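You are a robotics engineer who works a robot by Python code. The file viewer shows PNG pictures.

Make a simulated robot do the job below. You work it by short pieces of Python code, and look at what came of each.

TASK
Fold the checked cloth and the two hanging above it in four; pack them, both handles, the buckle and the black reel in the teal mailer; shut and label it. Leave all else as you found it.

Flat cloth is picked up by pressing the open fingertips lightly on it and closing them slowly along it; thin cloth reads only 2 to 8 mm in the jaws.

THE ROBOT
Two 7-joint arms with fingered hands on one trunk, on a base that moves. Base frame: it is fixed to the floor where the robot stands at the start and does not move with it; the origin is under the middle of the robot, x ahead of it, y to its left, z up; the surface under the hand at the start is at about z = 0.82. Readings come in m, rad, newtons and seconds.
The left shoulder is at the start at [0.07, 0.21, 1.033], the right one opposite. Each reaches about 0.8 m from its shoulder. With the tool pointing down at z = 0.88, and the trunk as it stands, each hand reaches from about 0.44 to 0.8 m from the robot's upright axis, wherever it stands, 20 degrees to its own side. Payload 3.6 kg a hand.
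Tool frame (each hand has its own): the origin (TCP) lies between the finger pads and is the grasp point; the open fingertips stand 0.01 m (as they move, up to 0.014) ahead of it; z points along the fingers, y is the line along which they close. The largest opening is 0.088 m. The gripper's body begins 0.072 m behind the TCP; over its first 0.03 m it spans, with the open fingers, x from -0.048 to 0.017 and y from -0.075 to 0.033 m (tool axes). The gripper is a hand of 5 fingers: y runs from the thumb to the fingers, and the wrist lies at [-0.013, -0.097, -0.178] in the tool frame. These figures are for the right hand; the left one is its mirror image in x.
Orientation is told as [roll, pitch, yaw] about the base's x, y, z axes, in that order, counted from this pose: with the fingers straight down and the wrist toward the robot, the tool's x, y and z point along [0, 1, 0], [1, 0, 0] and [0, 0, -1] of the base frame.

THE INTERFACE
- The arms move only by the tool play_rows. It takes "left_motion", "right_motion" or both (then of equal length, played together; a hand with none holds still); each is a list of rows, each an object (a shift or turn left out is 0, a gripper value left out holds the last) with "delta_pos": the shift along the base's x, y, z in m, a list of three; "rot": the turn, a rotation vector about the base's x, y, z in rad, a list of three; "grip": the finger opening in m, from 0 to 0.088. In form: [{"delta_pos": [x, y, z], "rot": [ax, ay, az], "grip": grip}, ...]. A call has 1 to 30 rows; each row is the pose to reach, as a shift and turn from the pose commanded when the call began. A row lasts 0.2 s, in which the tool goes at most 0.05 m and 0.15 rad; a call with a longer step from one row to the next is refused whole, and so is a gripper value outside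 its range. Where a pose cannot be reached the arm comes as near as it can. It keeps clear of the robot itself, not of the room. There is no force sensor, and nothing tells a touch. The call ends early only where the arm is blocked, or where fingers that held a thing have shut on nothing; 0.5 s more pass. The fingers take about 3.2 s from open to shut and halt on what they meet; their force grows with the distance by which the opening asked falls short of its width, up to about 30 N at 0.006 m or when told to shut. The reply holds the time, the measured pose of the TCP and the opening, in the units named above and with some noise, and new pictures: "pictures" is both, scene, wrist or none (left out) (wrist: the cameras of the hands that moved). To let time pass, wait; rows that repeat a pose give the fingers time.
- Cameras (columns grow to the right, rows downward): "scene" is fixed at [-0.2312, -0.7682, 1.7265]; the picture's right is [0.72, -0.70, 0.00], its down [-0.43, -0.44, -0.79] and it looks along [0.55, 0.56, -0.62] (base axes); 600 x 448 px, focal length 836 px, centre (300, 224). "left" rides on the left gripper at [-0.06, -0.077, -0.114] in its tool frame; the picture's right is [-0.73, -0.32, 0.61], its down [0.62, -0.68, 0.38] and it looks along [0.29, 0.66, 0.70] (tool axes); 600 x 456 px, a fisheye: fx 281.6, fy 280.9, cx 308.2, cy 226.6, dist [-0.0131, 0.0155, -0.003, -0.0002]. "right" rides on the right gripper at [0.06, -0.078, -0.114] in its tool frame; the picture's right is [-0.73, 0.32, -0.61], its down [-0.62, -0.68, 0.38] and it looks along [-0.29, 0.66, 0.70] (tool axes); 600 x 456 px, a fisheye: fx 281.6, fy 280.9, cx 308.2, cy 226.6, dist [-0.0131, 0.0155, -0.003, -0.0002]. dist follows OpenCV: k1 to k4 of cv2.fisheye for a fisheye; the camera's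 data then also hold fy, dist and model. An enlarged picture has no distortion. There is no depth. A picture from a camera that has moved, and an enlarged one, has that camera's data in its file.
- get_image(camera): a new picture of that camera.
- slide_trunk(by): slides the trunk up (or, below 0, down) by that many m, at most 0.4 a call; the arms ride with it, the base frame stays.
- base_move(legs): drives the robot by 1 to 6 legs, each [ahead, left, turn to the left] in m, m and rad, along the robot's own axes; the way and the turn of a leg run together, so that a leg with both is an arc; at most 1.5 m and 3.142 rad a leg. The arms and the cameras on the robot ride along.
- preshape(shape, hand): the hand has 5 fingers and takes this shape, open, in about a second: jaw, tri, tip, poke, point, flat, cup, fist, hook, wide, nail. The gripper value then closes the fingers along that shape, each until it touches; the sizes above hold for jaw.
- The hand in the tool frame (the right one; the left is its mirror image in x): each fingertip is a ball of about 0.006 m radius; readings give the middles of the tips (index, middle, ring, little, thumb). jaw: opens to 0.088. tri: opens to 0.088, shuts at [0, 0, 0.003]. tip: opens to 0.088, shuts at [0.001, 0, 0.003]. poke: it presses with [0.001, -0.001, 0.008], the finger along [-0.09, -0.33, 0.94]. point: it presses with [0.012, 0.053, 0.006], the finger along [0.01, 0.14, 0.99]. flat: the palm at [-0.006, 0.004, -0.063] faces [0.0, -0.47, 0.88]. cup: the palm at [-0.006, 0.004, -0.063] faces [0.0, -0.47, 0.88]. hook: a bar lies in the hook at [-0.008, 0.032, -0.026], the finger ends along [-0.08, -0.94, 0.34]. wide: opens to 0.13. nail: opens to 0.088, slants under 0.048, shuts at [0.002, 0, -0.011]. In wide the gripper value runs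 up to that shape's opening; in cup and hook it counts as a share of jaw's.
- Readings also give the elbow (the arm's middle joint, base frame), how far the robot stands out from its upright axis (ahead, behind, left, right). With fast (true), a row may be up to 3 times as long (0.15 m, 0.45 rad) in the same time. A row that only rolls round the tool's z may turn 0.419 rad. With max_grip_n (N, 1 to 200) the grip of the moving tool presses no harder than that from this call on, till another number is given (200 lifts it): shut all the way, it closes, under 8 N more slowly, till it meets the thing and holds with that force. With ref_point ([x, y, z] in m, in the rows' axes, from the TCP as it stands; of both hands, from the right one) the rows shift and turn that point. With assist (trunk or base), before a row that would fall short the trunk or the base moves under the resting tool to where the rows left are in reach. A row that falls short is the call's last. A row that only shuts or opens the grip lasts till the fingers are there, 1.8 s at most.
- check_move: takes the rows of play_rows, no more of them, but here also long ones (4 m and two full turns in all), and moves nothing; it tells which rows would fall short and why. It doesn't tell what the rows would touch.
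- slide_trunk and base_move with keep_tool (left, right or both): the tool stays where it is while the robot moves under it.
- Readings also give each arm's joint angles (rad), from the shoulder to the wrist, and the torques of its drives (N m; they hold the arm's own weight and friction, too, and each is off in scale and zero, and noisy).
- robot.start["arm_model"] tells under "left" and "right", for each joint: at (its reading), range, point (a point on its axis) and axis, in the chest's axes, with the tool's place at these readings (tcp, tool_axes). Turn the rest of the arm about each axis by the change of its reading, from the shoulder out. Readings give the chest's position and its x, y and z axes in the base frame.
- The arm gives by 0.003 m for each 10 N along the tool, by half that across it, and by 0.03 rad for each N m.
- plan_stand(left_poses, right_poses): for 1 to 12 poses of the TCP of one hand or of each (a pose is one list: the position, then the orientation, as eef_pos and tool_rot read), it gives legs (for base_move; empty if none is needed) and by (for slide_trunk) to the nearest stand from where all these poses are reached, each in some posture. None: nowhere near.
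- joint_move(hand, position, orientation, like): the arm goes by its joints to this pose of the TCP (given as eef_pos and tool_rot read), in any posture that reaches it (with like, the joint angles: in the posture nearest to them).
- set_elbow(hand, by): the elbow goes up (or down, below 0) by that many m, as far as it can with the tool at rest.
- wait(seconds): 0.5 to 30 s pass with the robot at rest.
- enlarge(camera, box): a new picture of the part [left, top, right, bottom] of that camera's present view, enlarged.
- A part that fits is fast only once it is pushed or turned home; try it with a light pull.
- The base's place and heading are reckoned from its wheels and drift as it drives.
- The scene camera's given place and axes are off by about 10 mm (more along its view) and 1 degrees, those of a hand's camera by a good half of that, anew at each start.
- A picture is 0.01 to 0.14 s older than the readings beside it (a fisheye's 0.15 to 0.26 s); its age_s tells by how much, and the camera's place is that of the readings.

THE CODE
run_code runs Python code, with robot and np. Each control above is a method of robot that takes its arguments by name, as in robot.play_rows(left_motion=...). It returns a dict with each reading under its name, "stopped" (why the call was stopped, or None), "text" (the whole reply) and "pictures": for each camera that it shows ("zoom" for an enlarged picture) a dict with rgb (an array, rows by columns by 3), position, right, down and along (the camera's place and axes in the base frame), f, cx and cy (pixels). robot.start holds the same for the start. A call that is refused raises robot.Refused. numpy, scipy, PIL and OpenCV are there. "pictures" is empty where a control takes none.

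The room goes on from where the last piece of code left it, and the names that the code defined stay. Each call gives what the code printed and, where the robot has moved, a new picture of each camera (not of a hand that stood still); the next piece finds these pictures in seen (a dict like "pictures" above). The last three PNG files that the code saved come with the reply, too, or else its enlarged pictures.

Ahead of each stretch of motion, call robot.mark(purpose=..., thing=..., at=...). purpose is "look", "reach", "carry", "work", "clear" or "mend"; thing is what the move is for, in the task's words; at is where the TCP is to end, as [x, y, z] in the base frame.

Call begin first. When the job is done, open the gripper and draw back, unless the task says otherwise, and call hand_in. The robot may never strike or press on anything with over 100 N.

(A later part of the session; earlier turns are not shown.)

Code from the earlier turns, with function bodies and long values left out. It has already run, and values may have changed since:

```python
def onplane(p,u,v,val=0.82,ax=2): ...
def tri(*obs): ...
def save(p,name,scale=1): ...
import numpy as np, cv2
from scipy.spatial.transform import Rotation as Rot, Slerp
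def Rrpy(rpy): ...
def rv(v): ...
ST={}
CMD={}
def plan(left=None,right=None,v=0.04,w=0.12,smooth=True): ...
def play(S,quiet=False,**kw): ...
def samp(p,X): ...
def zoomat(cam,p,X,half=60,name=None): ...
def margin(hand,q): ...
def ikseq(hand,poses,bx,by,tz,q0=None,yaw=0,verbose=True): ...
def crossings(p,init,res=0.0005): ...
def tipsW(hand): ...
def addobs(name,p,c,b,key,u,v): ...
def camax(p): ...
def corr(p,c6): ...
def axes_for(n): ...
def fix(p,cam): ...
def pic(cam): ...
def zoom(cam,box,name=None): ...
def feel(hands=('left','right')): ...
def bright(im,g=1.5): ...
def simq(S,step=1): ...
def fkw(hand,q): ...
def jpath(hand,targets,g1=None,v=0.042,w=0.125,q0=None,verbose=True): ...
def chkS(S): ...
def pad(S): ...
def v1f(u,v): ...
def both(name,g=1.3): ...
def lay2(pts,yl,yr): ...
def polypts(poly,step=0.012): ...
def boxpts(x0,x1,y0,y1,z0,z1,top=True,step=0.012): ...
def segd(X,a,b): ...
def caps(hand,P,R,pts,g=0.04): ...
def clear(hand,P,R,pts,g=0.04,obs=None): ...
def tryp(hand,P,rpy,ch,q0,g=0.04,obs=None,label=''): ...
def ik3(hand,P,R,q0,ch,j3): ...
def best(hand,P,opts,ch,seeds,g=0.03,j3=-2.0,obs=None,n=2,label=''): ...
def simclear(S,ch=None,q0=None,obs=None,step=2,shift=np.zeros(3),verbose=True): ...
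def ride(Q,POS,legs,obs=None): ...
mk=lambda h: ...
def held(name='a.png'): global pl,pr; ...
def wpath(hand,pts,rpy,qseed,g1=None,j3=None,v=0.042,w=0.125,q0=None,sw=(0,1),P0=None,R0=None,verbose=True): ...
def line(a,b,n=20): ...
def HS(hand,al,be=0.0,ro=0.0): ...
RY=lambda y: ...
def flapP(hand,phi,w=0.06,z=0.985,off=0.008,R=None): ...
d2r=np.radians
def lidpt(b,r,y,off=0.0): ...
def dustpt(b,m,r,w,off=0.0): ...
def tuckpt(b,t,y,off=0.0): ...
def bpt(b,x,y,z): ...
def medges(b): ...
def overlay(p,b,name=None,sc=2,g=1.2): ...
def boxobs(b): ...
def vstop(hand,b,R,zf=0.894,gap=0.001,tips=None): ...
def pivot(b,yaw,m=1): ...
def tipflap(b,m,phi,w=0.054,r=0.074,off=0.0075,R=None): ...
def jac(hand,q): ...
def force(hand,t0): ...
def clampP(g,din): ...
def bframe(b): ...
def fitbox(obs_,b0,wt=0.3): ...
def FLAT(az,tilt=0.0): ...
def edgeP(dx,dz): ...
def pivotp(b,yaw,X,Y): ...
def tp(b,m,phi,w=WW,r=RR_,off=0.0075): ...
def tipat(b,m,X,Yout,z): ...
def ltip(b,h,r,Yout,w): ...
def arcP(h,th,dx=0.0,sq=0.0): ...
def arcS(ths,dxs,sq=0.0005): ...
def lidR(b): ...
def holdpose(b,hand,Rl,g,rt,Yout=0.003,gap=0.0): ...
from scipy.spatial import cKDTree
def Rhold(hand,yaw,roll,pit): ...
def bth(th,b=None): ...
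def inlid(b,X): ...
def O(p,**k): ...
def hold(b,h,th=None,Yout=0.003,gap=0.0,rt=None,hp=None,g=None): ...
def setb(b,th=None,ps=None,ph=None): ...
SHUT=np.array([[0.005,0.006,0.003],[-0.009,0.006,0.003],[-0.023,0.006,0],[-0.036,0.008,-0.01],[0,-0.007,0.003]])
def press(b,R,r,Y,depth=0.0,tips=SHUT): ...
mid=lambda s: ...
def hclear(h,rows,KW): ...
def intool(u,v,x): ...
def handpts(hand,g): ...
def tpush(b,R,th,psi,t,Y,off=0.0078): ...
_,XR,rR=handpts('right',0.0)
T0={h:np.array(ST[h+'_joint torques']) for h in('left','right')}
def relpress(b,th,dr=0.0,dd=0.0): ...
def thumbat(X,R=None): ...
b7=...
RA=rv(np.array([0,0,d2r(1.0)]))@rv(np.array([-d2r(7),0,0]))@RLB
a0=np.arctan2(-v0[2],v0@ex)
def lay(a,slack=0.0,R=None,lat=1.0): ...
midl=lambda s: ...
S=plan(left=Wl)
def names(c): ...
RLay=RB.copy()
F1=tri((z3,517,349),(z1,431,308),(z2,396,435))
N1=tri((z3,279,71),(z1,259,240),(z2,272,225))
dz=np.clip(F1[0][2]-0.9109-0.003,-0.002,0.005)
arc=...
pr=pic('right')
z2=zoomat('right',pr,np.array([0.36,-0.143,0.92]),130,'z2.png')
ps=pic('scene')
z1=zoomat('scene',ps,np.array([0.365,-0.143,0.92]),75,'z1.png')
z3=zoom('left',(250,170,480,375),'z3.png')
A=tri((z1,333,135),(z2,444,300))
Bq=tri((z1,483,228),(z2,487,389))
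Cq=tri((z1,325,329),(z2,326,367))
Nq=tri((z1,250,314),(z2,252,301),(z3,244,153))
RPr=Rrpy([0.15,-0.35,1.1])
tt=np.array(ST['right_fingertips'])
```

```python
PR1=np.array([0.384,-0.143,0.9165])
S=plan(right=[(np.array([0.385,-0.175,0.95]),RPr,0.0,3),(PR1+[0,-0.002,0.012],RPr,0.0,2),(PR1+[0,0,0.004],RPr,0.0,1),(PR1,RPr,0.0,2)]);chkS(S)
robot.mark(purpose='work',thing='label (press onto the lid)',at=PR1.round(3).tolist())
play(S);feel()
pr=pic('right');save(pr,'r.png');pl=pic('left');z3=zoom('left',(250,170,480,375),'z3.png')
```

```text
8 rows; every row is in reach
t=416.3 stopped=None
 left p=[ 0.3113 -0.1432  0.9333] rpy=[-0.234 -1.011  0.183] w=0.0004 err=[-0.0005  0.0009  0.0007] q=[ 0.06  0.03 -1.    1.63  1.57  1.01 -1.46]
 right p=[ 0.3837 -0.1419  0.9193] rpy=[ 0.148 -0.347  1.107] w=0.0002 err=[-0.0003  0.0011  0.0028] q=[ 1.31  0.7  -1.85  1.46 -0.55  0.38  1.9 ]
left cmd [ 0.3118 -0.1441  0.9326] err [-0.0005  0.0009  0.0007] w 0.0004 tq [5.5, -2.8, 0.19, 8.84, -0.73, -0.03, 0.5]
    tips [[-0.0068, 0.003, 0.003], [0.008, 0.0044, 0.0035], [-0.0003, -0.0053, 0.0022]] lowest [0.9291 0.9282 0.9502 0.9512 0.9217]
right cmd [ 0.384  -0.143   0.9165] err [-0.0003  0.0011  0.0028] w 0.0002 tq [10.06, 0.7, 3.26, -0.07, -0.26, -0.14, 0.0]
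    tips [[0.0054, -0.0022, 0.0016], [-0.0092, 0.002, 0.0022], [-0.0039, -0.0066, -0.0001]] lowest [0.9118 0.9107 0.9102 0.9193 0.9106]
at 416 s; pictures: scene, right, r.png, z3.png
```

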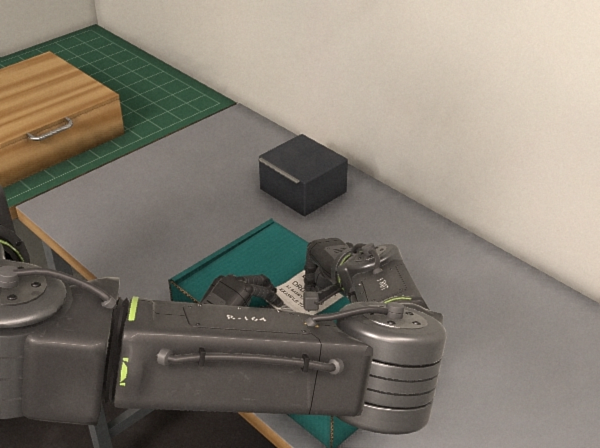

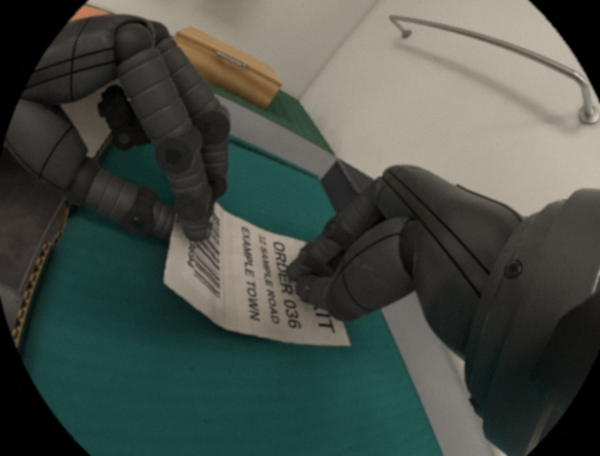

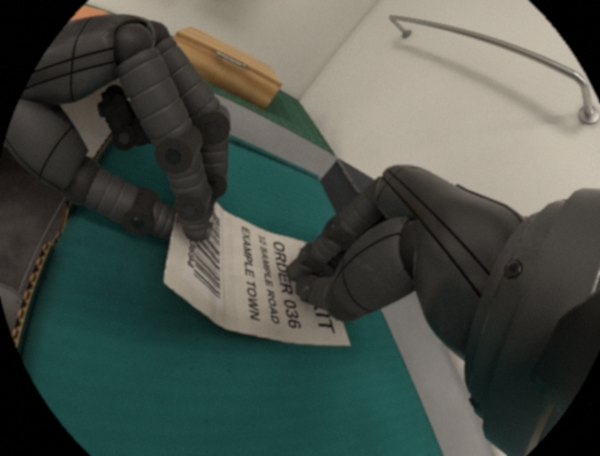

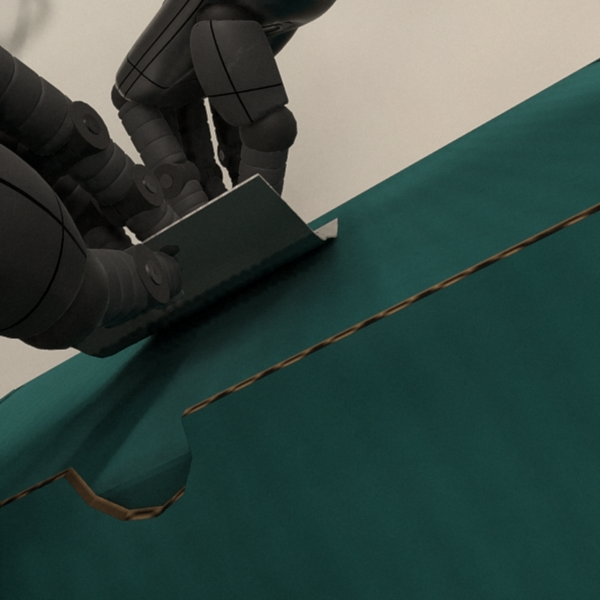

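```python
P0=CMD['left'][0].copy()
S={'left':[(P0+[0.001,0,0.002],RLay,0.008),(P0+[0.002,0,0.004],RLay,0.014),(P0+[-0.004,0,0.006],RLay,0.018),(P0+[-0.016,0,0.008],RLay,0.021),(P0+[-0.03,0.002,0.012],RLay,0.023)]}
robot.mark(purpose='clear',thing='label',at=[0.25,0.0,0.99])
chkS(S);play(S);feel()
pr=pic('right');save(pr,'r.png');pl=pic('left');z3=zoom('left',(250,170,480,375),'z3.png')
```

```text
5 rows; every row is in reach
t=417.9 stopped=None
 left p=[ 0.2813 -0.1405  0.945 ] rpy=[-0.234 -1.009  0.183] w=0.0253 err=[-0.0005  0.0016  0.0004] q=[ 0.    0.06 -1.04  1.74  1.56  1.05 -1.52]
 right p=[ 0.3832 -0.1418  0.9196] rpy=[ 0.147 -0.347  1.107] w=0.0000 err=[-0.0008  0.0012  0.0031] q=[ 1.31  0.7  -1.85  1.46 -0.55  0.38  1.9 ]
left cmd [ 0.2818 -0.1421  0.9446] err [-0.0005  0.0016  0.0004] w 0.0253 tq [4.99, -3.06, -0.13, 8.44, -0.74, -0.12, 0.51]
    tips [[-0.0079, 0.0176, 0.0027], [0.0077, 0.0173, 0.0035], [0.0002, -0.0197, 0.0014]] lowest [0.9535 0.9509 0.957  0.9576 0.9216]
right cmd [ 0.384  -0.143   0.9165] err [-0.0008  0.0012  0.0031] w 0.0 tq [11.12, 1.69, 2.82, -0.23, -0.33, -0.31, 0.02]
    tips [[0.0046, -0.005, 0.0004], [-0.0114, 0.0009, 0.0028], [-0.0036, -0.0012, -0.0013]] lowest [0.9122 0.9097 0.9105 0.9196 0.9139]
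at 418 s; pictures: scene, left, r.png, z3.png
```

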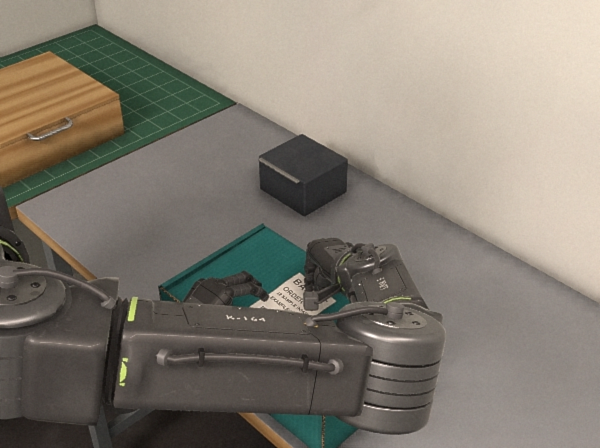

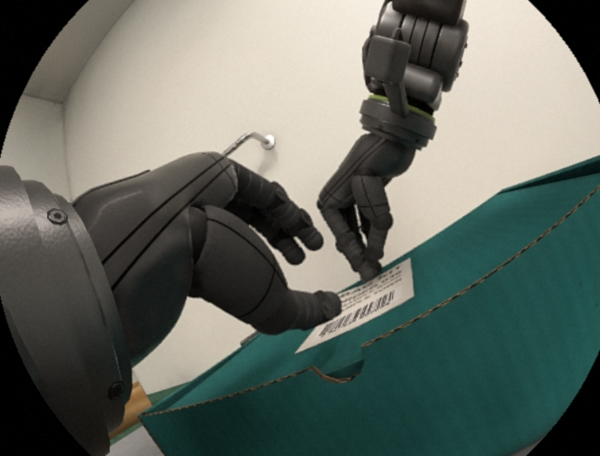

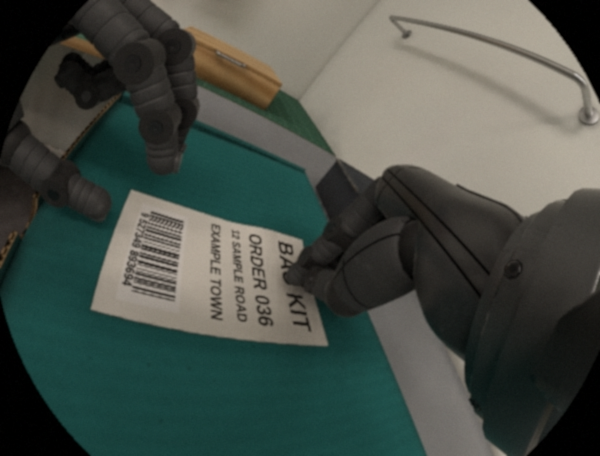

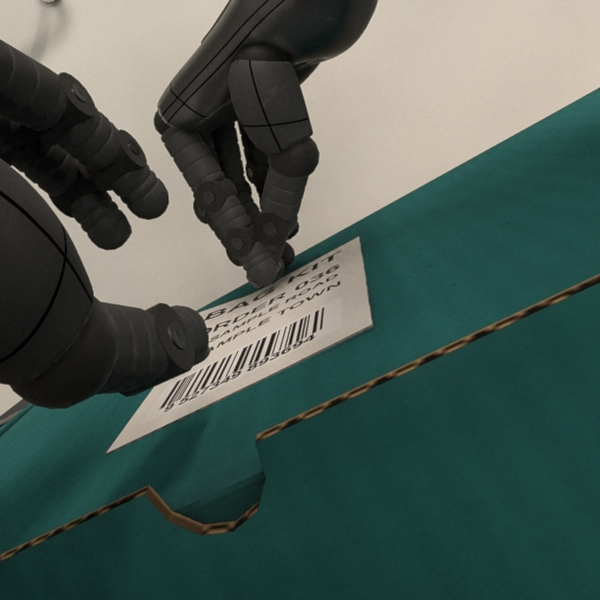

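```python
for n,a,b_ in(('NR',(372,324),(91,310)),('NL',(107,453),(131,190)),('FR',(360,237),(328,346))): print(n,tri((z3,*a),(pr,*b_)))
z2=zoom('right',(60,160,360,380),'z2.png');z3=zoom('left',(280,240,440,370),'z3.png')
```

```text
NR (array([ 0.281 , -0.1796,  0.9056]), [0.0004, 0.0004])
NL (array([ 0.2822, -0.1038,  0.9055]), [0.001, 0.001])
FR (array([ 0.3946, -0.1819,  0.9092]), [0.0011, 0.0011])
at 418 s; pictures: z2.png, z3.png
```

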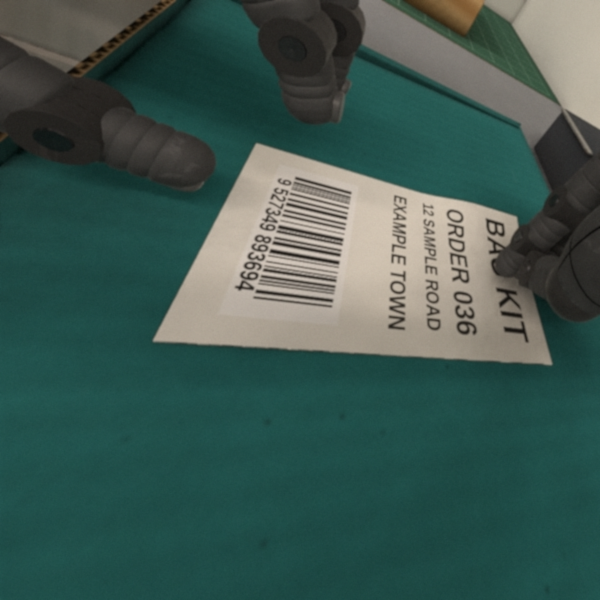

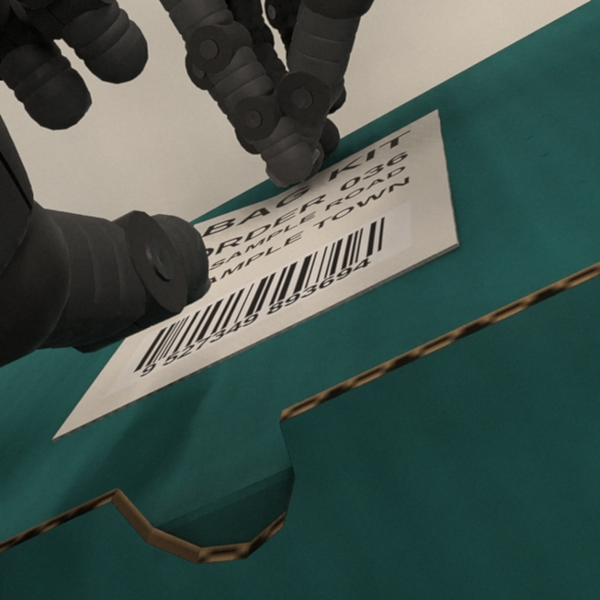

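```python
zc=lambda x:0.9167-(0.384-x)*0.033
RLend=HS('left',0.35,0.5,1.5);R0l=CMD['left'][1];midl=lambda s:rv(s*Rot.from_matrix(RLend@R0l.T).as_rotvec())@R0l
Wl=[(np.array([0.268,-0.105,0.975]),midl(0.2),0.033,2),(np.array([0.255,-0.01,1.01]),midl(0.65),0.05,3),(np.array([0.25,0.07,1.03]),RLend,0.075,5)]
SL=plan(left=Wl)['left']
xs=[0.384,0.382,0.376,0.364,0.35,0.335,0.32,0.306,0.295,0.29]
S={'left':SL,'right':[(np.array([x,-0.141,zc(x)]),RPr,0.0) for x in xs]};print(len(SL));chkS(S)
nm,XL0,rL=handpts('left',0.03)
print([round(float((np.linalg.norm((XL0@a[1].T+a[0])[:,None]-(XR@b[1].T+b[0])[None],axis=2)-rL[:,None]-rR[None]).min()),3) for a,b in zip(S['left'],S['right'])])
robot.mark(purpose='work',thing='label (smooth down)',at=S['right'][-1][0].round(3).tolist())
play(S);feel(('right',));print(force('right',T0['right']))
pr=pic('right');z2=zoom('right',(150,130,520,410),'z2.png')
```

```text
10
10 rows; every row is in reach
[0.07, 0.088, 0.105, 0.125, 0.143, 0.157, 0.171, 0.184, 0.196, 0.204]
t=421.3 stopped=None
 left p=[0.25   0.0707 1.0301] rpy=[-0.133 -1.061 -0.204] w=0.0771 err=[0.     0.0007 0.0001] q=[-0.22  1.02 -0.7   2.41  1.8   0.77 -1.23]
 right p=[ 0.2911 -0.1396  0.9169] rpy=[ 0.145 -0.354  1.105] w=0.0006 err=[0.0011 0.0014 0.0033] q=[ 1.38  0.86 -2.04  1.87 -0.61  0.11  1.94]
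right cmd [ 0.29   -0.141   0.9136] err [0.0011 0.0014 0.0033] w 0.0006 tq [7.38, 0.86, 1.66, 1.47, -0.03, 0.59, 0.13]
    tips [[0.0078, 0.0, 0.0024], [-0.009, 0.0016, 0.003], [-0.002, -0.0052, -0.0008]] lowest [0.9097 0.9075 0.9078 0.917  0.9096]
[-2.7 -0.9 -6. ]
at 421 s; pictures: scene, right, left, z2.png
```

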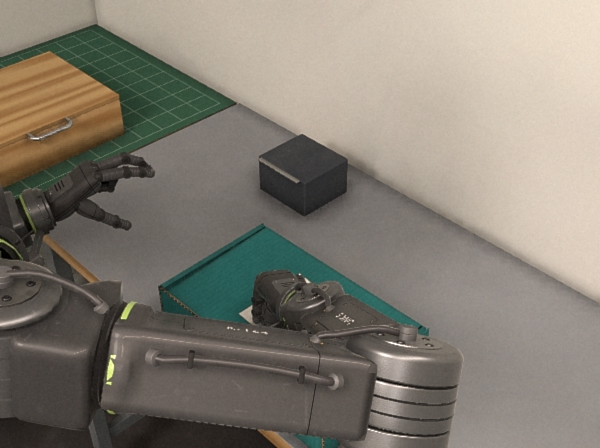

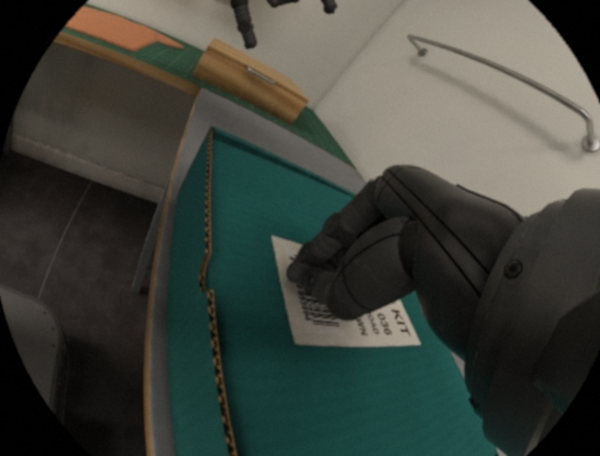

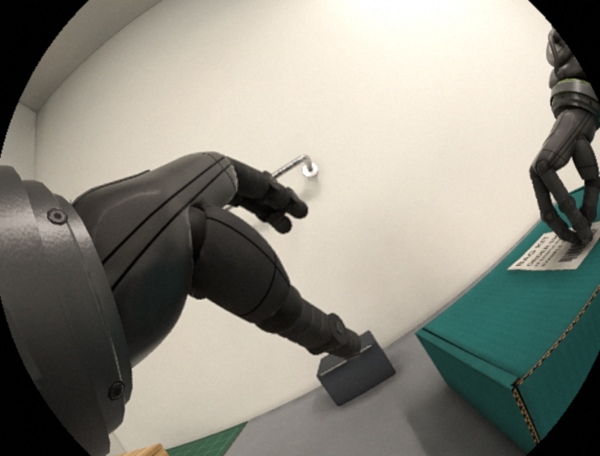

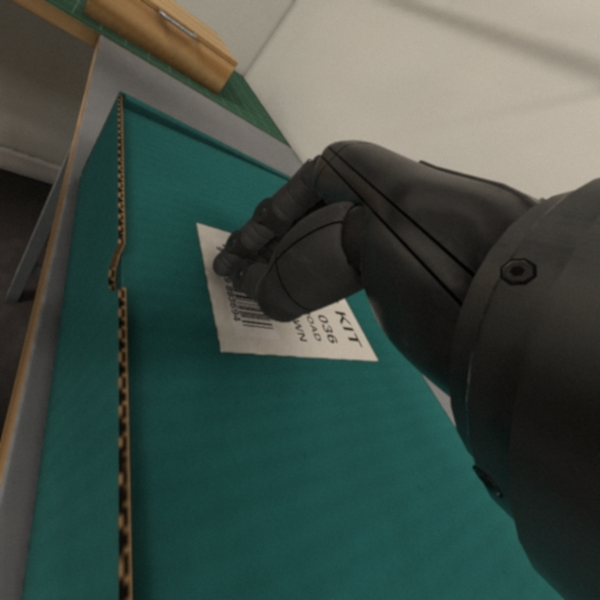

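```python
pts=[(0.291,-0.128),(0.294,-0.116),(0.312,-0.113),(0.334,-0.113),(0.356,-0.113),(0.374,-0.116),(0.378,-0.13),(0.378,-0.15),(0.374,-0.165),(0.356,-0.168),(0.334,-0.168),(0.312,-0.168),(0.296,-0.168),(0.29,-0.168)]
S={'right':[(np.array([x,y,zc(x)+0.0003]),RPr,0.0) for x,y in pts]};chkS(S)
robot.mark(purpose='work',thing='label (smooth its edges)',at=S['right'][-1][0].round(3).tolist())
play(S)
RRend=HS('right',0.35,0.6,1.5);R0r=CMD['right'][1];midr=lambda s:rv(s*Rot.from_matrix(RRend@R0r.T).as_rotvec())@R0r
P0=CMD['right'][0].copy()
S=plan(right=[(P0+[0,-0.003,0.018],R0r,0.0,1),(np.array([0.285,-0.23,0.985]),midr(0.2),0.015,3),(np.array([0.27,-0.36,1.03]),midr(0.7),0.045,5),(np.array([0.26,-0.42,1.04]),RRend,0.075,4)]);ok=chkS(S);simclear(S,obs={'box':boxobs(b7)['box']})
```

```text
14 rows; every row is in reach
t=424.7 stopped=None
 left p=[0.2502 0.0707 1.0301] rpy=[-0.133 -1.061 -0.204] w=0.0771 err=[0.0002 0.0007 0.0001] q=[-0.22  1.02 -0.7   2.41  1.8   0.77 -1.23]
 right p=[ 0.2911 -0.1667  0.9156] rpy=[ 0.147 -0.353  1.103] w=0.0004 err=[0.0011 0.0013 0.0017] q=[ 1.33  0.94 -1.97  1.86 -0.63  0.18  1.91]
13 rows; every row is in reach
right maxerr 0.001 minmargin 0.33 q [ 0.44  1.73 -1.36  2.17  1.53  0.91 -0.24] el [-0.09 -0.59  1.28] {'box': (0.026, 'thumb', 0)}
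at 425 s; pictures: scene, right
```

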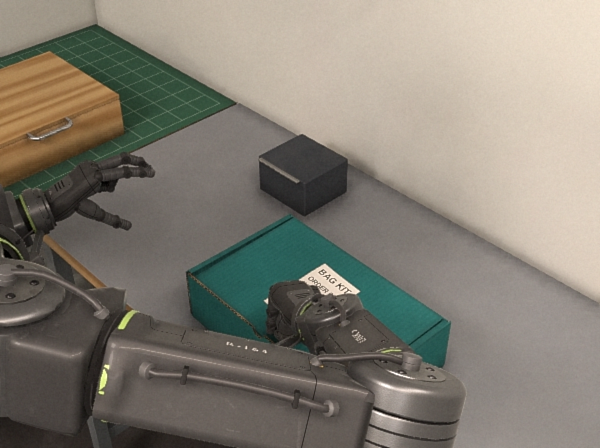

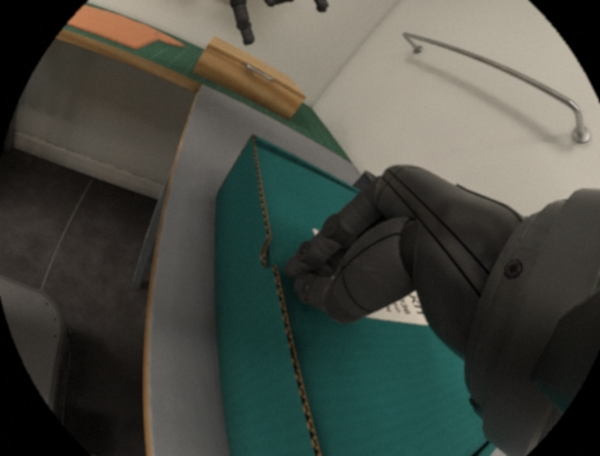

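```python
robot.mark(purpose='clear',thing='teal mailer',at=S['right'][-1][0].round(3).tolist())
Srest=S['right'][4:]
play({'right':S['right'][:4]})
pr=pic('right');ps=pic('scene');pl=pic('left')
save(pr,'r.png');z2=zoomat('right',pr,np.array([0.38,-0.145,0.908]),90,'z2.png');z3=zoomat('left',pl,np.array([0.38,-0.145,0.908]),60,'z3.png')
```

```text
t=426.1 stopped=None
 left p=[0.2502 0.0703 1.0301] rpy=[-0.131 -1.059 -0.204] w=0.0771 err=[0.0002 0.0003 0.0001] q=[-0.22  1.02 -0.7   2.41  1.8   0.77 -1.23]
 right p=[ 0.2848 -0.2295  0.9849] rpy=[ 0.091 -0.461  0.953] w=0.0104 err=[-0.0002  0.0005 -0.0001] q=[ 1.42  1.25 -1.95  2.09 -0.62  0.12  1.9 ]
at 426 s; pictures: scene, right, r.png, z2.png, z3.png
```

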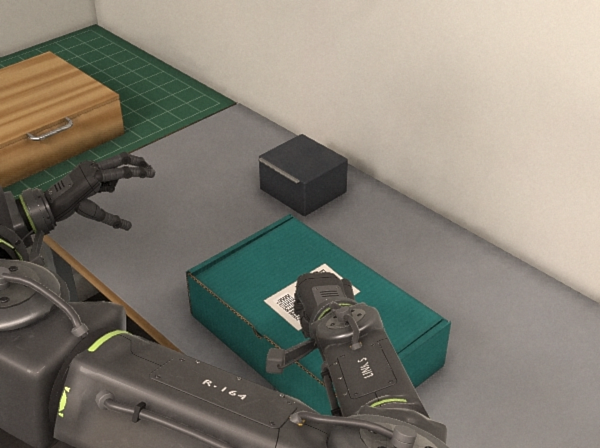

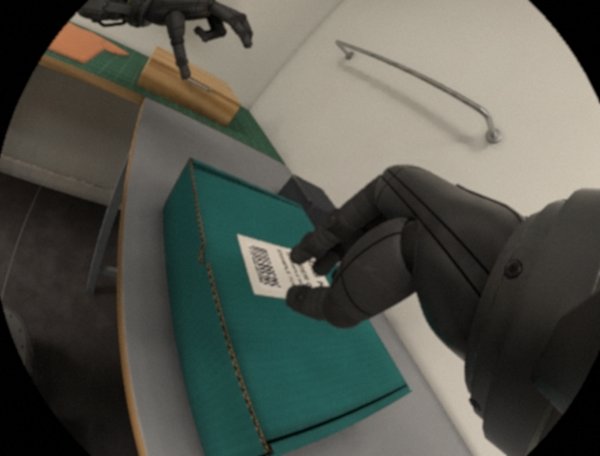

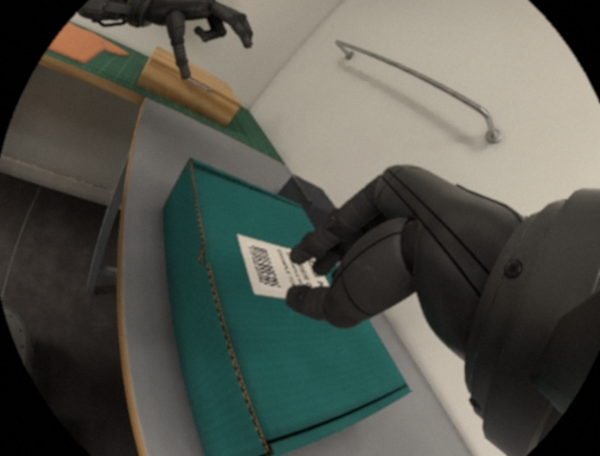

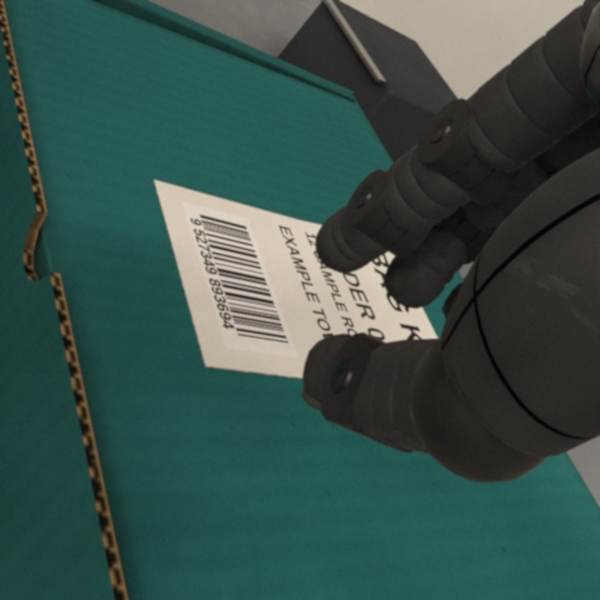

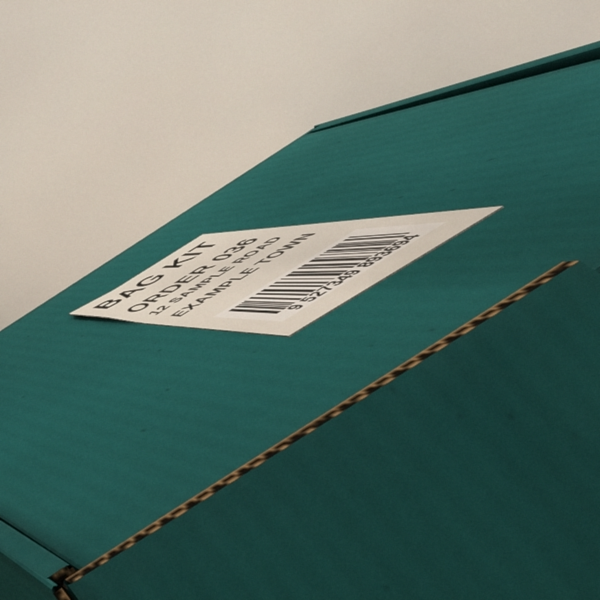

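```python
A=tri((z3,503,206),(z2,206,366));Bq=tri((z3,291,335),(z2,155,180));print(A,Bq)
FLc=onplane(z3,70,314,0.909);print(FLc,onplane(z3,203,232,0.909))
za=zoomat('left',pl,FLc+[-0.02,-0.015,0],22,'z1.png');zb=zoomat('left',pl,(A[0]+Bq[0])/2,35,'z2.png')
zc_=zoomat('scene',ps,np.array([0.41,-0.15,0.909]),50,'z3.png')
```

```text
(array([ 0.3199, -0.1839,  0.9068]), [0.0005, 0.0005]) (array([ 0.3249, -0.1084,  0.9067]), [0.0009, 0.0009])
[ 0.4441 -0.1196  0.909 ] [ 0.4391 -0.1975  0.909 ]
at 426 s; pictures: z1.png, z2.png, z3.png
```

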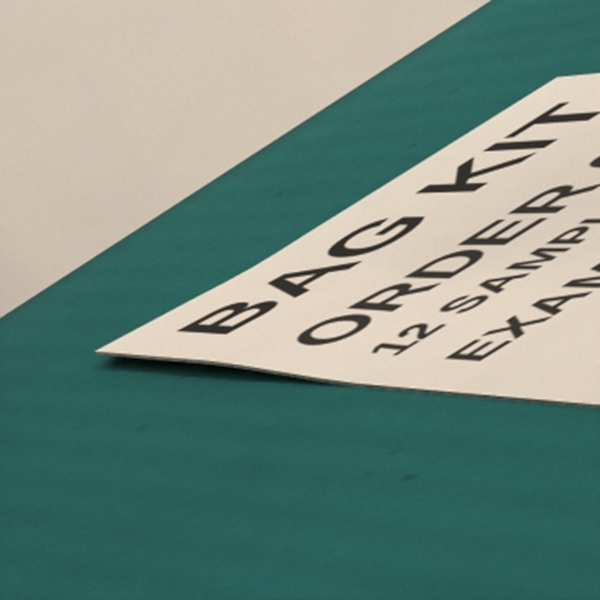

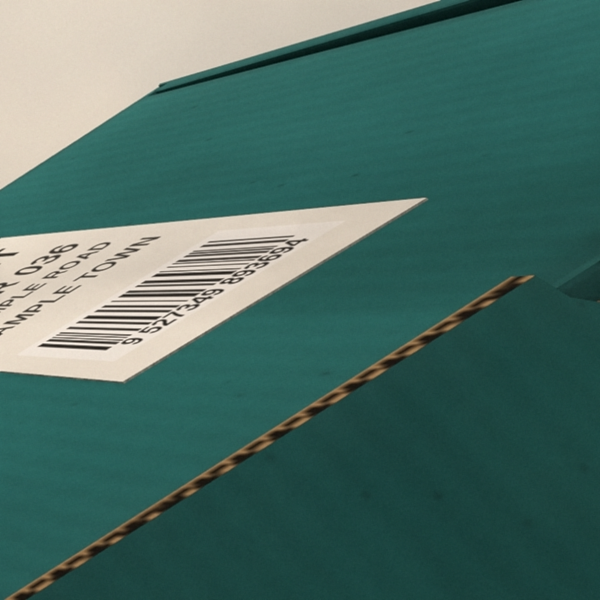

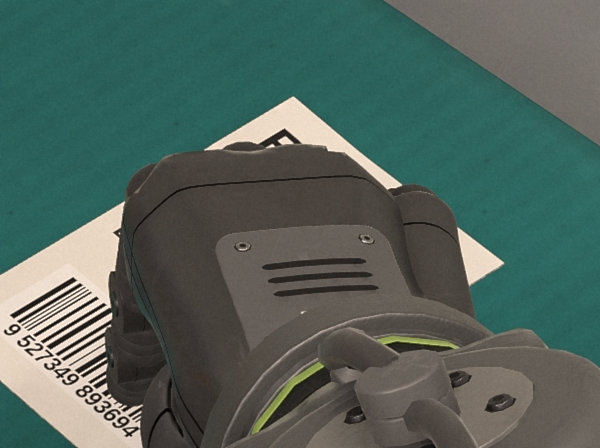

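```python
RPr2=Rrpy([0.15,-0.35,1.1])
A0=np.array([0.4145,-0.119,0.9176])
S=plan(right=[(np.array([0.36,-0.16,0.965]),RPr2,0.0,3),(A0+[-0.004,-0.003,0.016],RPr2,0.0,2),(A0+[0,0,0.004],RPr2,0.0,1),(A0,RPr2,0.0,1)])
S['right']+=[(A0+np.array([-0.0045*s,-0.06*s,0]),RPr2,0.0) for s in(0.05,0.22,0.44,0.66,0.86,1.0)]
chkS(S)
robot.mark(purpose='work',thing='label (press its far corners)',at=S['right'][-1][0].round(3).tolist())
play(S);feel(('right',))
pl=pic('left');za=zoomat('left',pl,np.array([0.41,-0.135,0.909]),30,'z1.png');pr=pic('right')
```

```text
13 rows; every row is in reach
t=429.3 stopped=None
 left p=[0.2497 0.071  1.0303] rpy=[-0.133 -1.061 -0.204] w=0.0771 err=[-0.0003  0.001   0.0003] q=[-0.22  1.02 -0.7   2.41  1.8   0.78 -1.23]
 right p=[ 0.4113 -0.1771  0.9198] rpy=[ 0.147 -0.349  1.103] w=0.0000 err=[0.0013 0.0019 0.0022] q=[ 1.27  0.71 -1.77  1.31 -0.51  0.53  1.82]
right cmd [ 0.41   -0.179   0.9176] err [0.0013 0.0019 0.0022] w 0.0 tq [11.07, 1.61, 2.77, 0.92, -0.22, 0.1, 0.11]
    tips [[0.0041, 0.0, 0.0029], [-0.0091, 0.0043, 0.0035], [-0.0013, 0.0063, -0.0021]] lowest [0.9117 0.9108 0.9121 0.9191 0.9177]
at 429 s; pictures: scene, right, z1.png
```

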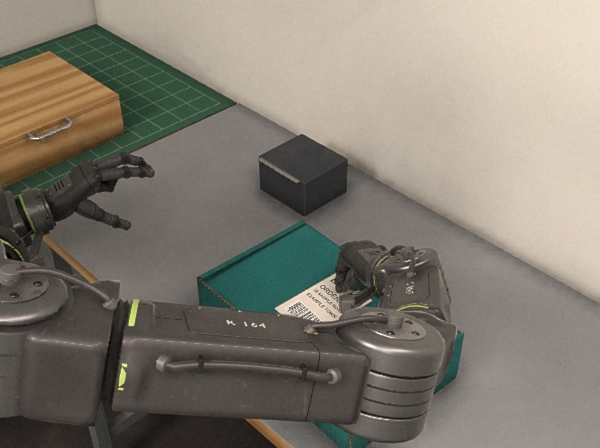

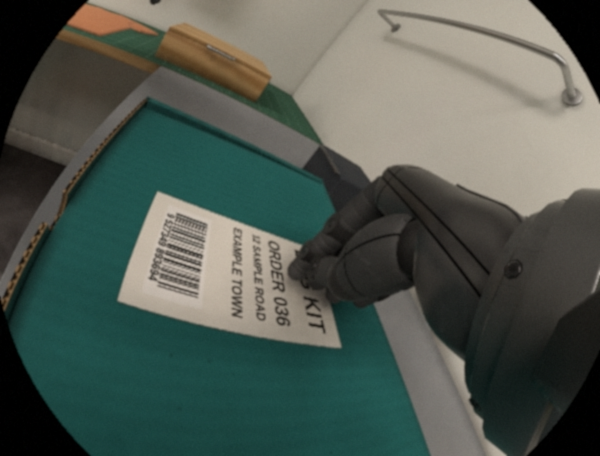

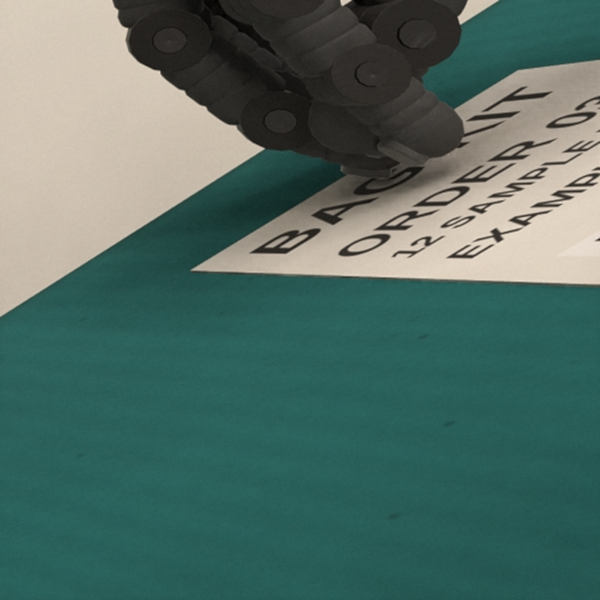

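```python
ps=pic('scene');b8=b7.copy();b8[:3]=[0.483,-0.175,d2r(-4)]
overlay(ps,b8,'s.png');overlay(pr,b8,'r.png')
z2=zoomat('right',pr,np.array([0.42,-0.21,0.909]),45,'z2.png')
for n,(u,v) in dict(NR=(118,300),NL=(158,192),FR=(341,347)).items(): print(n,onplane(pr,u,v,0.9065 if n[0]=='N' else 0.9095))
```

```text
NR [ 0.3189 -0.2069  0.9065]
NL [ 0.3258 -0.1317  0.9065]
FR [ 0.4324 -0.2165  0.9095]
at 429 s; pictures: s.png, r.png, z2.png
```

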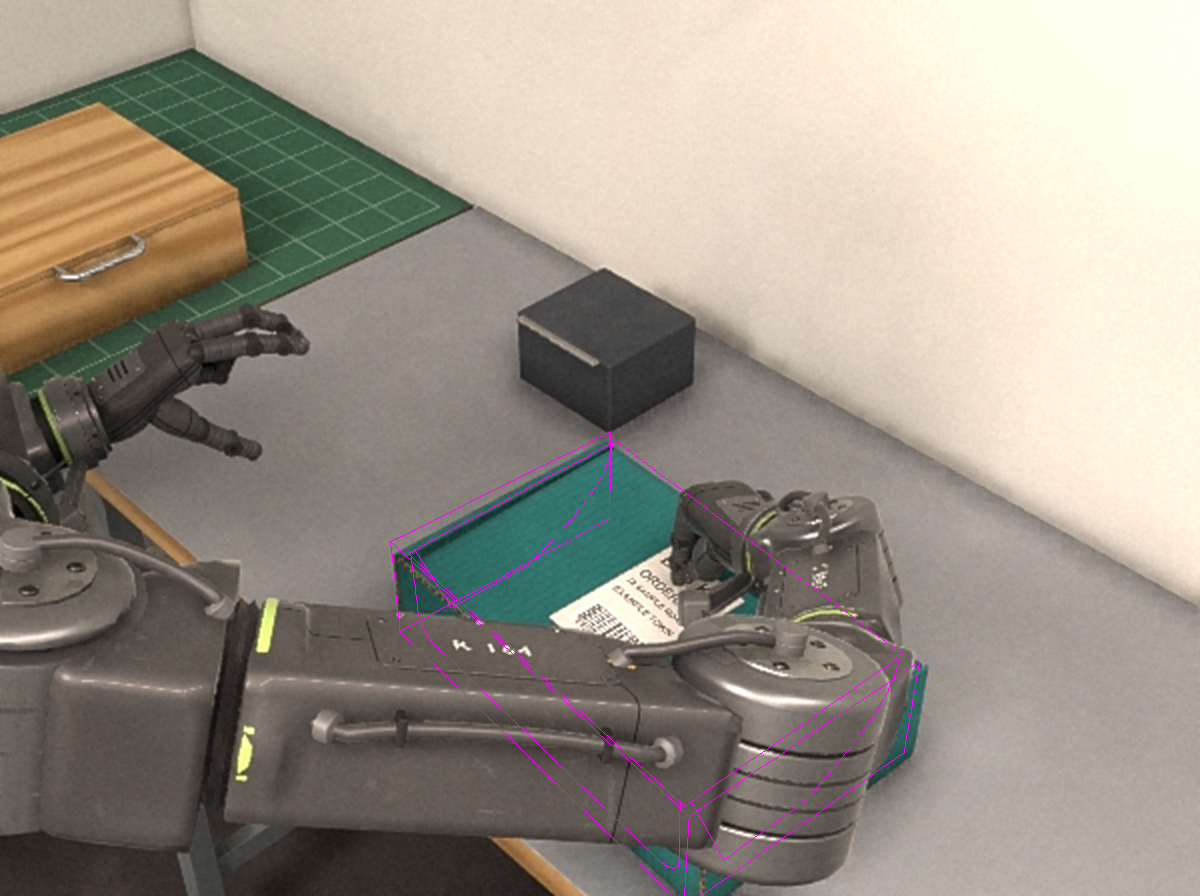

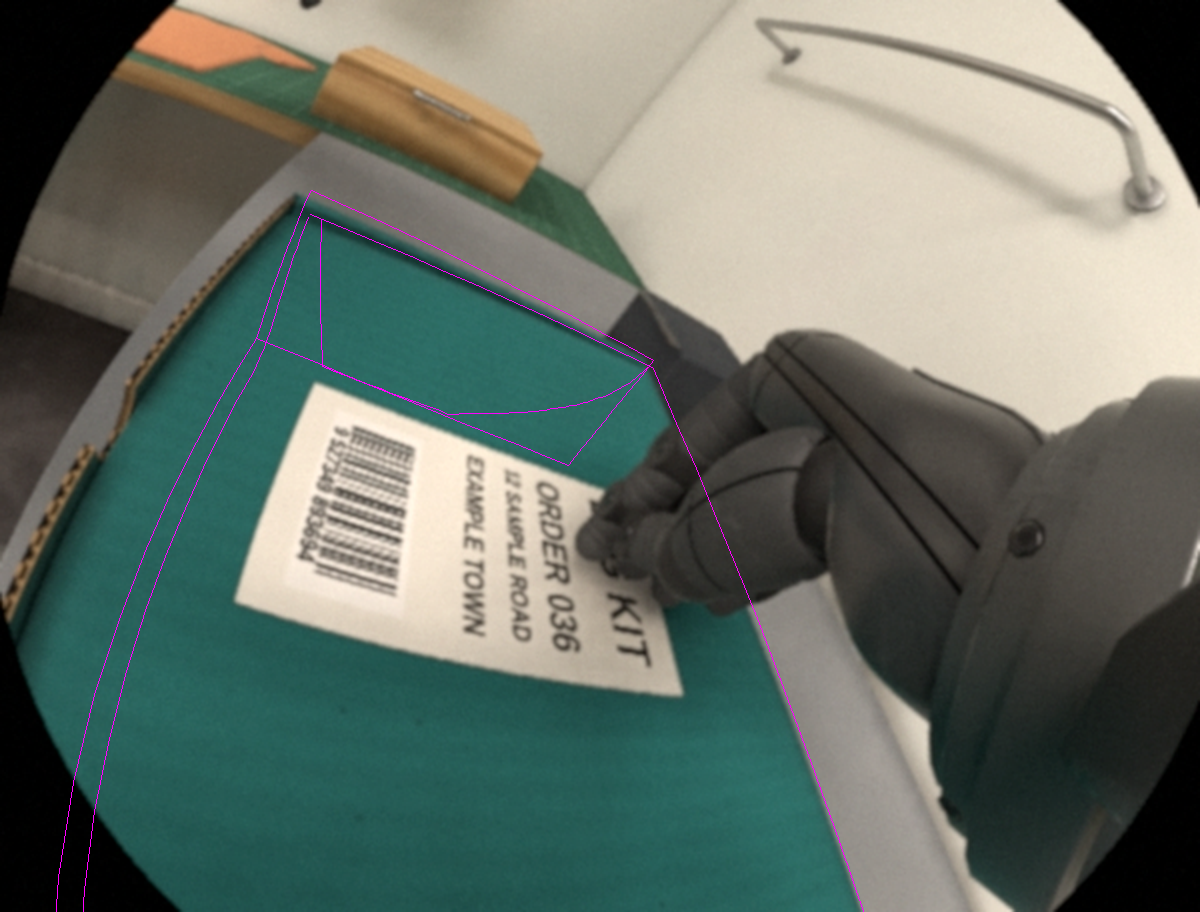

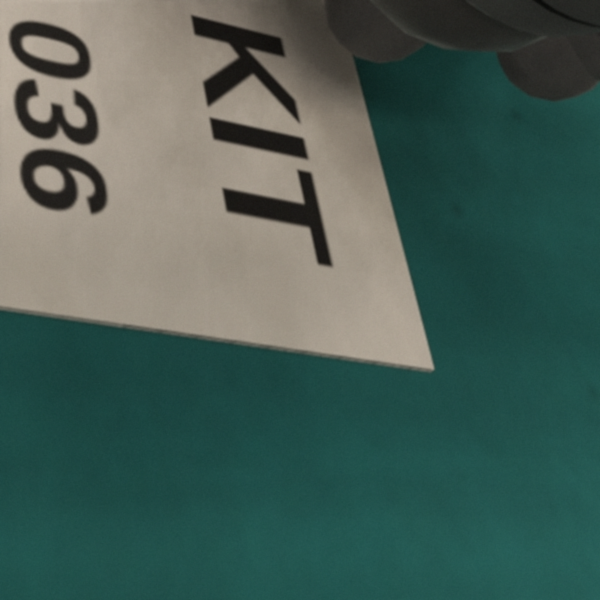

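```python
b8=fitbox(O(pr,FLt=(296,196),BLt=(648,360))+O(ps,FLt=(394,556),BLt=(608,443),BRt=(927,665),FRb=(700,895)),b8);b8[3]=d2r(92)
P0=CMD['right'][0].copy();D1=np.array([0.4105,-0.206,0.9176])
S={'right':[(P0+[0,-0.004,0.009],RPr2,0.0),(D1+[0,0.003,0.009],RPr2,0.0),(D1+[0,0,0.002],RPr2,0.0),(D1,RPr2,0.0)]}
robot.mark(purpose='work',thing='label (press its last corner)',at=D1.round(3).tolist())
play(S)
RPu=Rrpy([0.0,-0.55,1.45]);print((SHUT@RPu.T).round(3))
Wp=bpt(b8,-0.055,-0.1635,0.888);print(Wp)
midr=lambda s:rv(s*Rot.from_matrix(RPu@RPr2.T).as_rotvec())@RPr2
Pt=Wp+[0,-0.012,0]
S=plan(right=[(D1+[0,-0.006,0.016],RPr2,0.0,1),(np.array([0.411,-0.3,0.945]),midr(0.6),0.0,3),(Pt+[0,-0.02,0.035],RPu,0.0,2),(Pt+[0,-0.012,0.003],RPu,0.0,2),(Pt,RPu,0.0,1),(Pt+[-0.004,0.038,0],RPu,0.0,4)]);chkS(S)
ob=boxobs(b8);KW={k:cKDTree(ob[k]) for k in('lid','box')};hclear('right',S['right'][:9],KW);simclear(S,obs={'disp':ob['disp']})
```

```text
box [ 0.4836 -0.178 ] yaw -2.0 lid 92.0 dustR 88.0 dustL 88.0 tuck 90.0  [('FLt', 1.9), ('BLt', 0.5), ('FLt', 1.6), ('BLt', 2.8), ('BRt', 2.1), ('FRb', 5.3)]
t=430.5 stopped=None
 left p=[0.2491 0.0712 1.0305] rpy=[-0.133 -1.061 -0.204] w=0.0771 err=[-0.0009  0.0012  0.0005] q=[-0.22  1.02 -0.7   2.41  1.8   0.78 -1.23]
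 right p=[ 0.4104 -0.2047  0.9197] rpy=[ 0.147 -0.347  1.103] w=0.0000 err=[-0.0001  0.0013  0.0021] q=[ 1.26  0.75 -1.75  1.29 -0.5   0.59  1.78]
[[-0.004  0.007  0.001]
 [ 0.01   0.006  0.001]
 [ 0.023  0.002  0.003]
 [ 0.036 -0.003  0.013]
 [-0.001 -0.004 -0.006]]
[ 0.4228 -0.3394  0.888 ]
13 rows; right hand would fall short: row 6, 7, 8, 9, 10, 11, 12 (row 6: joint 6 at its end (1 is at the shoulder); short by 0.02 m and 0.052 rad; the last pose is in reach with the trunk moved by -0.15 m; with assist the robot looks for a place from which the rows are in reach)
0 [ 0.41  -0.212  0.934] 0.0 {'lid': (0.015, 'th')}
1 [ 0.411 -0.232  0.94 ] 0.0 {}
2 [ 0.411 -0.265  0.944] 0.0 {}
3 [ 0.411 -0.3    0.945] 0.0 {}
4 [ 0.417 -0.344  0.937] 0.0 {'box': (0.017, 'th')}
5 [ 0.423 -0.371  0.923] 0.0 {}
6 [ 0.423 -0.369  0.905] 0.0 {'box': (0.018, 'f')}
7 [ 0.423 -0.363  0.891] 0.0 {'box': (0.012, 'f')}
8 [ 0.423 -0.351  0.888] 0.0 {'lid': (0.014, 'f'), 'box': (-0.0, 'f')}
right maxerr 0.021 minmargin 0.04 q [ 1.15  0.55 -1.88  0.46  0.    1.37  1.04] el [ 0.16 -0.42  1.14] {}
at 430 s; pictures: scene, right
```

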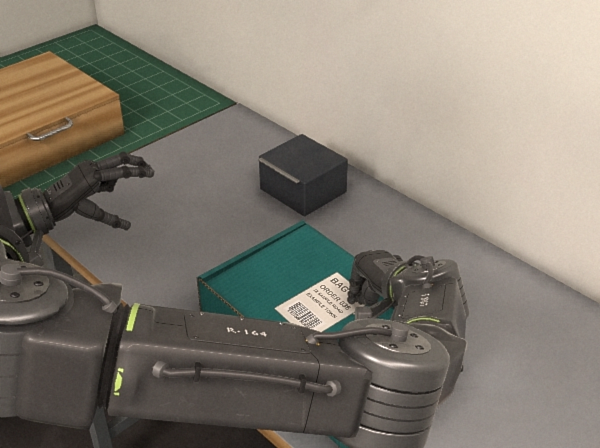

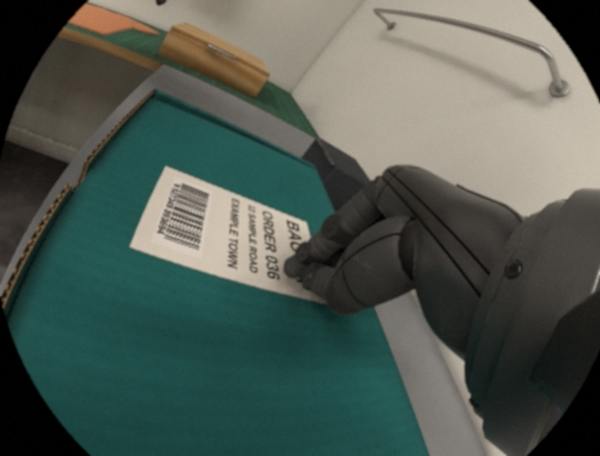

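```python
RPu=Rrpy([0.35,-0.55,0.7]);print((SHUT@RPu.T).round(3))
Wp=bpt(b8,-0.078,-0.1635,0.89);Pt=Wp+[0,-0.014,0]
S=plan(right=[(D1+[0,-0.006,0.016],RPr2,0.0,1),(np.array([0.405,-0.3,0.945]),midr(0.6),0.0,3),(Pt+[0,-0.018,0.033],RPu,0.0,2),(Pt+[0,-0.01,0.003],RPu,0.0,2),(Pt,RPu,0.0,1),(Pt+[-0.005,0.038,0],RPu,0.0,4)]);ok=chkS(S)
hclear('right',S['right'][:9],KW);simclear(S,obs={'disp':ob['disp']})
```

```text
[[ 0.001  0.008  0.002]
 [ 0.011 -0.    -0.002]
 [ 0.021 -0.011 -0.004]
 [ 0.03  -0.023  0.002]
 [-0.004 -0.002 -0.006]]
13 rows; every row is in reach
0 [ 0.41  -0.212  0.934] 0.0 {'lid': (0.015, 'th')}
1 [ 0.41  -0.232  0.94 ] 0.0 {}
2 [ 0.407 -0.265  0.944] 0.0 {}
3 [ 0.405 -0.3    0.945] 0.0 {}
4 [ 0.402 -0.343  0.937] 0.0 {'box': (0.016, 'th')}
5 [ 0.4   -0.371  0.923] 0.0 {}
6 [ 0.4   -0.368  0.906] 0.0 {'box': (0.016, 'f')}
7 [ 0.4   -0.363  0.893] 0.0 {'box': (0.011, 'f')}
8 [ 0.4   -0.353  0.89 ] 0.0 {'lid': (0.016, 'f'), 'box': (0.001, 'f')}
right maxerr 0.000 minmargin 0.56 q [ 0.89  0.95 -1.45  1.19 -0.08  0.69  1.42] el [ 0.07 -0.52  1.13] {}
at 430 s; pictures: scene
```

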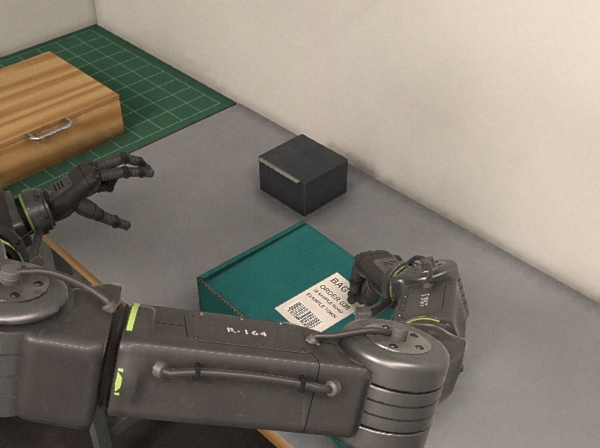

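```python
robot.mark(purpose='mend',thing='teal mailer (set back where it stood)',at=S['right'][-1][0].round(3).tolist())
play(S)
P0=CMD['right'][0].copy();RRend=Rrpy([0.2,-0.85,0.45]);midr=lambda s:rv(s*Rot.from_matrix(RRend@RPu.T).as_rotvec())@RPu
S=plan(right=[(P0+[-0.002,-0.025,0.008],RPu,0.005,2),(np.array([0.36,-0.385,0.96]),midr(0.4),0.03,5),(np.array([0.28,-0.41,1.04]),RRend,0.07,8)])
if chkS(S):
    robot.mark(purpose='clear',thing='teal mailer',at=S['right'][-1][0].round(3).tolist())
    play(S)
ps=pic('scene');pl=pic('left');pr=pic('right');b9=b8.copy();b9[1]+=0.038
overlay(ps,b9,'s.png');z2=zoomat('right',pr,np.array([0.38,-0.16,0.9]),130,'z2.png');z3=zoomat('left',pl,np.array([0.38,-0.12,0.9]),100,'z3.png')
```

```text
t=433.5 stopped=None
 left p=[0.2497 0.0703 1.0304] rpy=[-0.131 -1.059 -0.204] w=0.0771 err=[-0.0003  0.0003  0.0004] q=[-0.22  1.02 -0.7   2.41  1.8   0.78 -1.23]
 right p=[ 0.3948 -0.3141  0.8897] rpy=[ 0.345 -0.55   0.702] w=0.0000 err=[ 0.      0.0005 -0.0003] q=[ 0.87  0.96 -1.42  1.22 -0.11  0.67  1.44]
15 rows; every row is in reach
t=437.1 stopped=None
 left p=[0.2494 0.0703 1.0305] rpy=[-0.131 -1.061 -0.204] w=0.0771 err=[-0.0006  0.0003  0.0005] q=[-0.22  1.02 -0.7   2.41  1.81  0.77 -1.23]
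 right p=[ 0.2796 -0.41    1.0403] rpy=[ 0.195 -0.848  0.452] w=0.0720 err=[-0.0004 -0.      0.0003] q=[ 0.44  1.7  -1.16  1.99  1.    0.67  0.4 ]
at 437 s; pictures: scene, right, s.png, z2.png, z3.png
```

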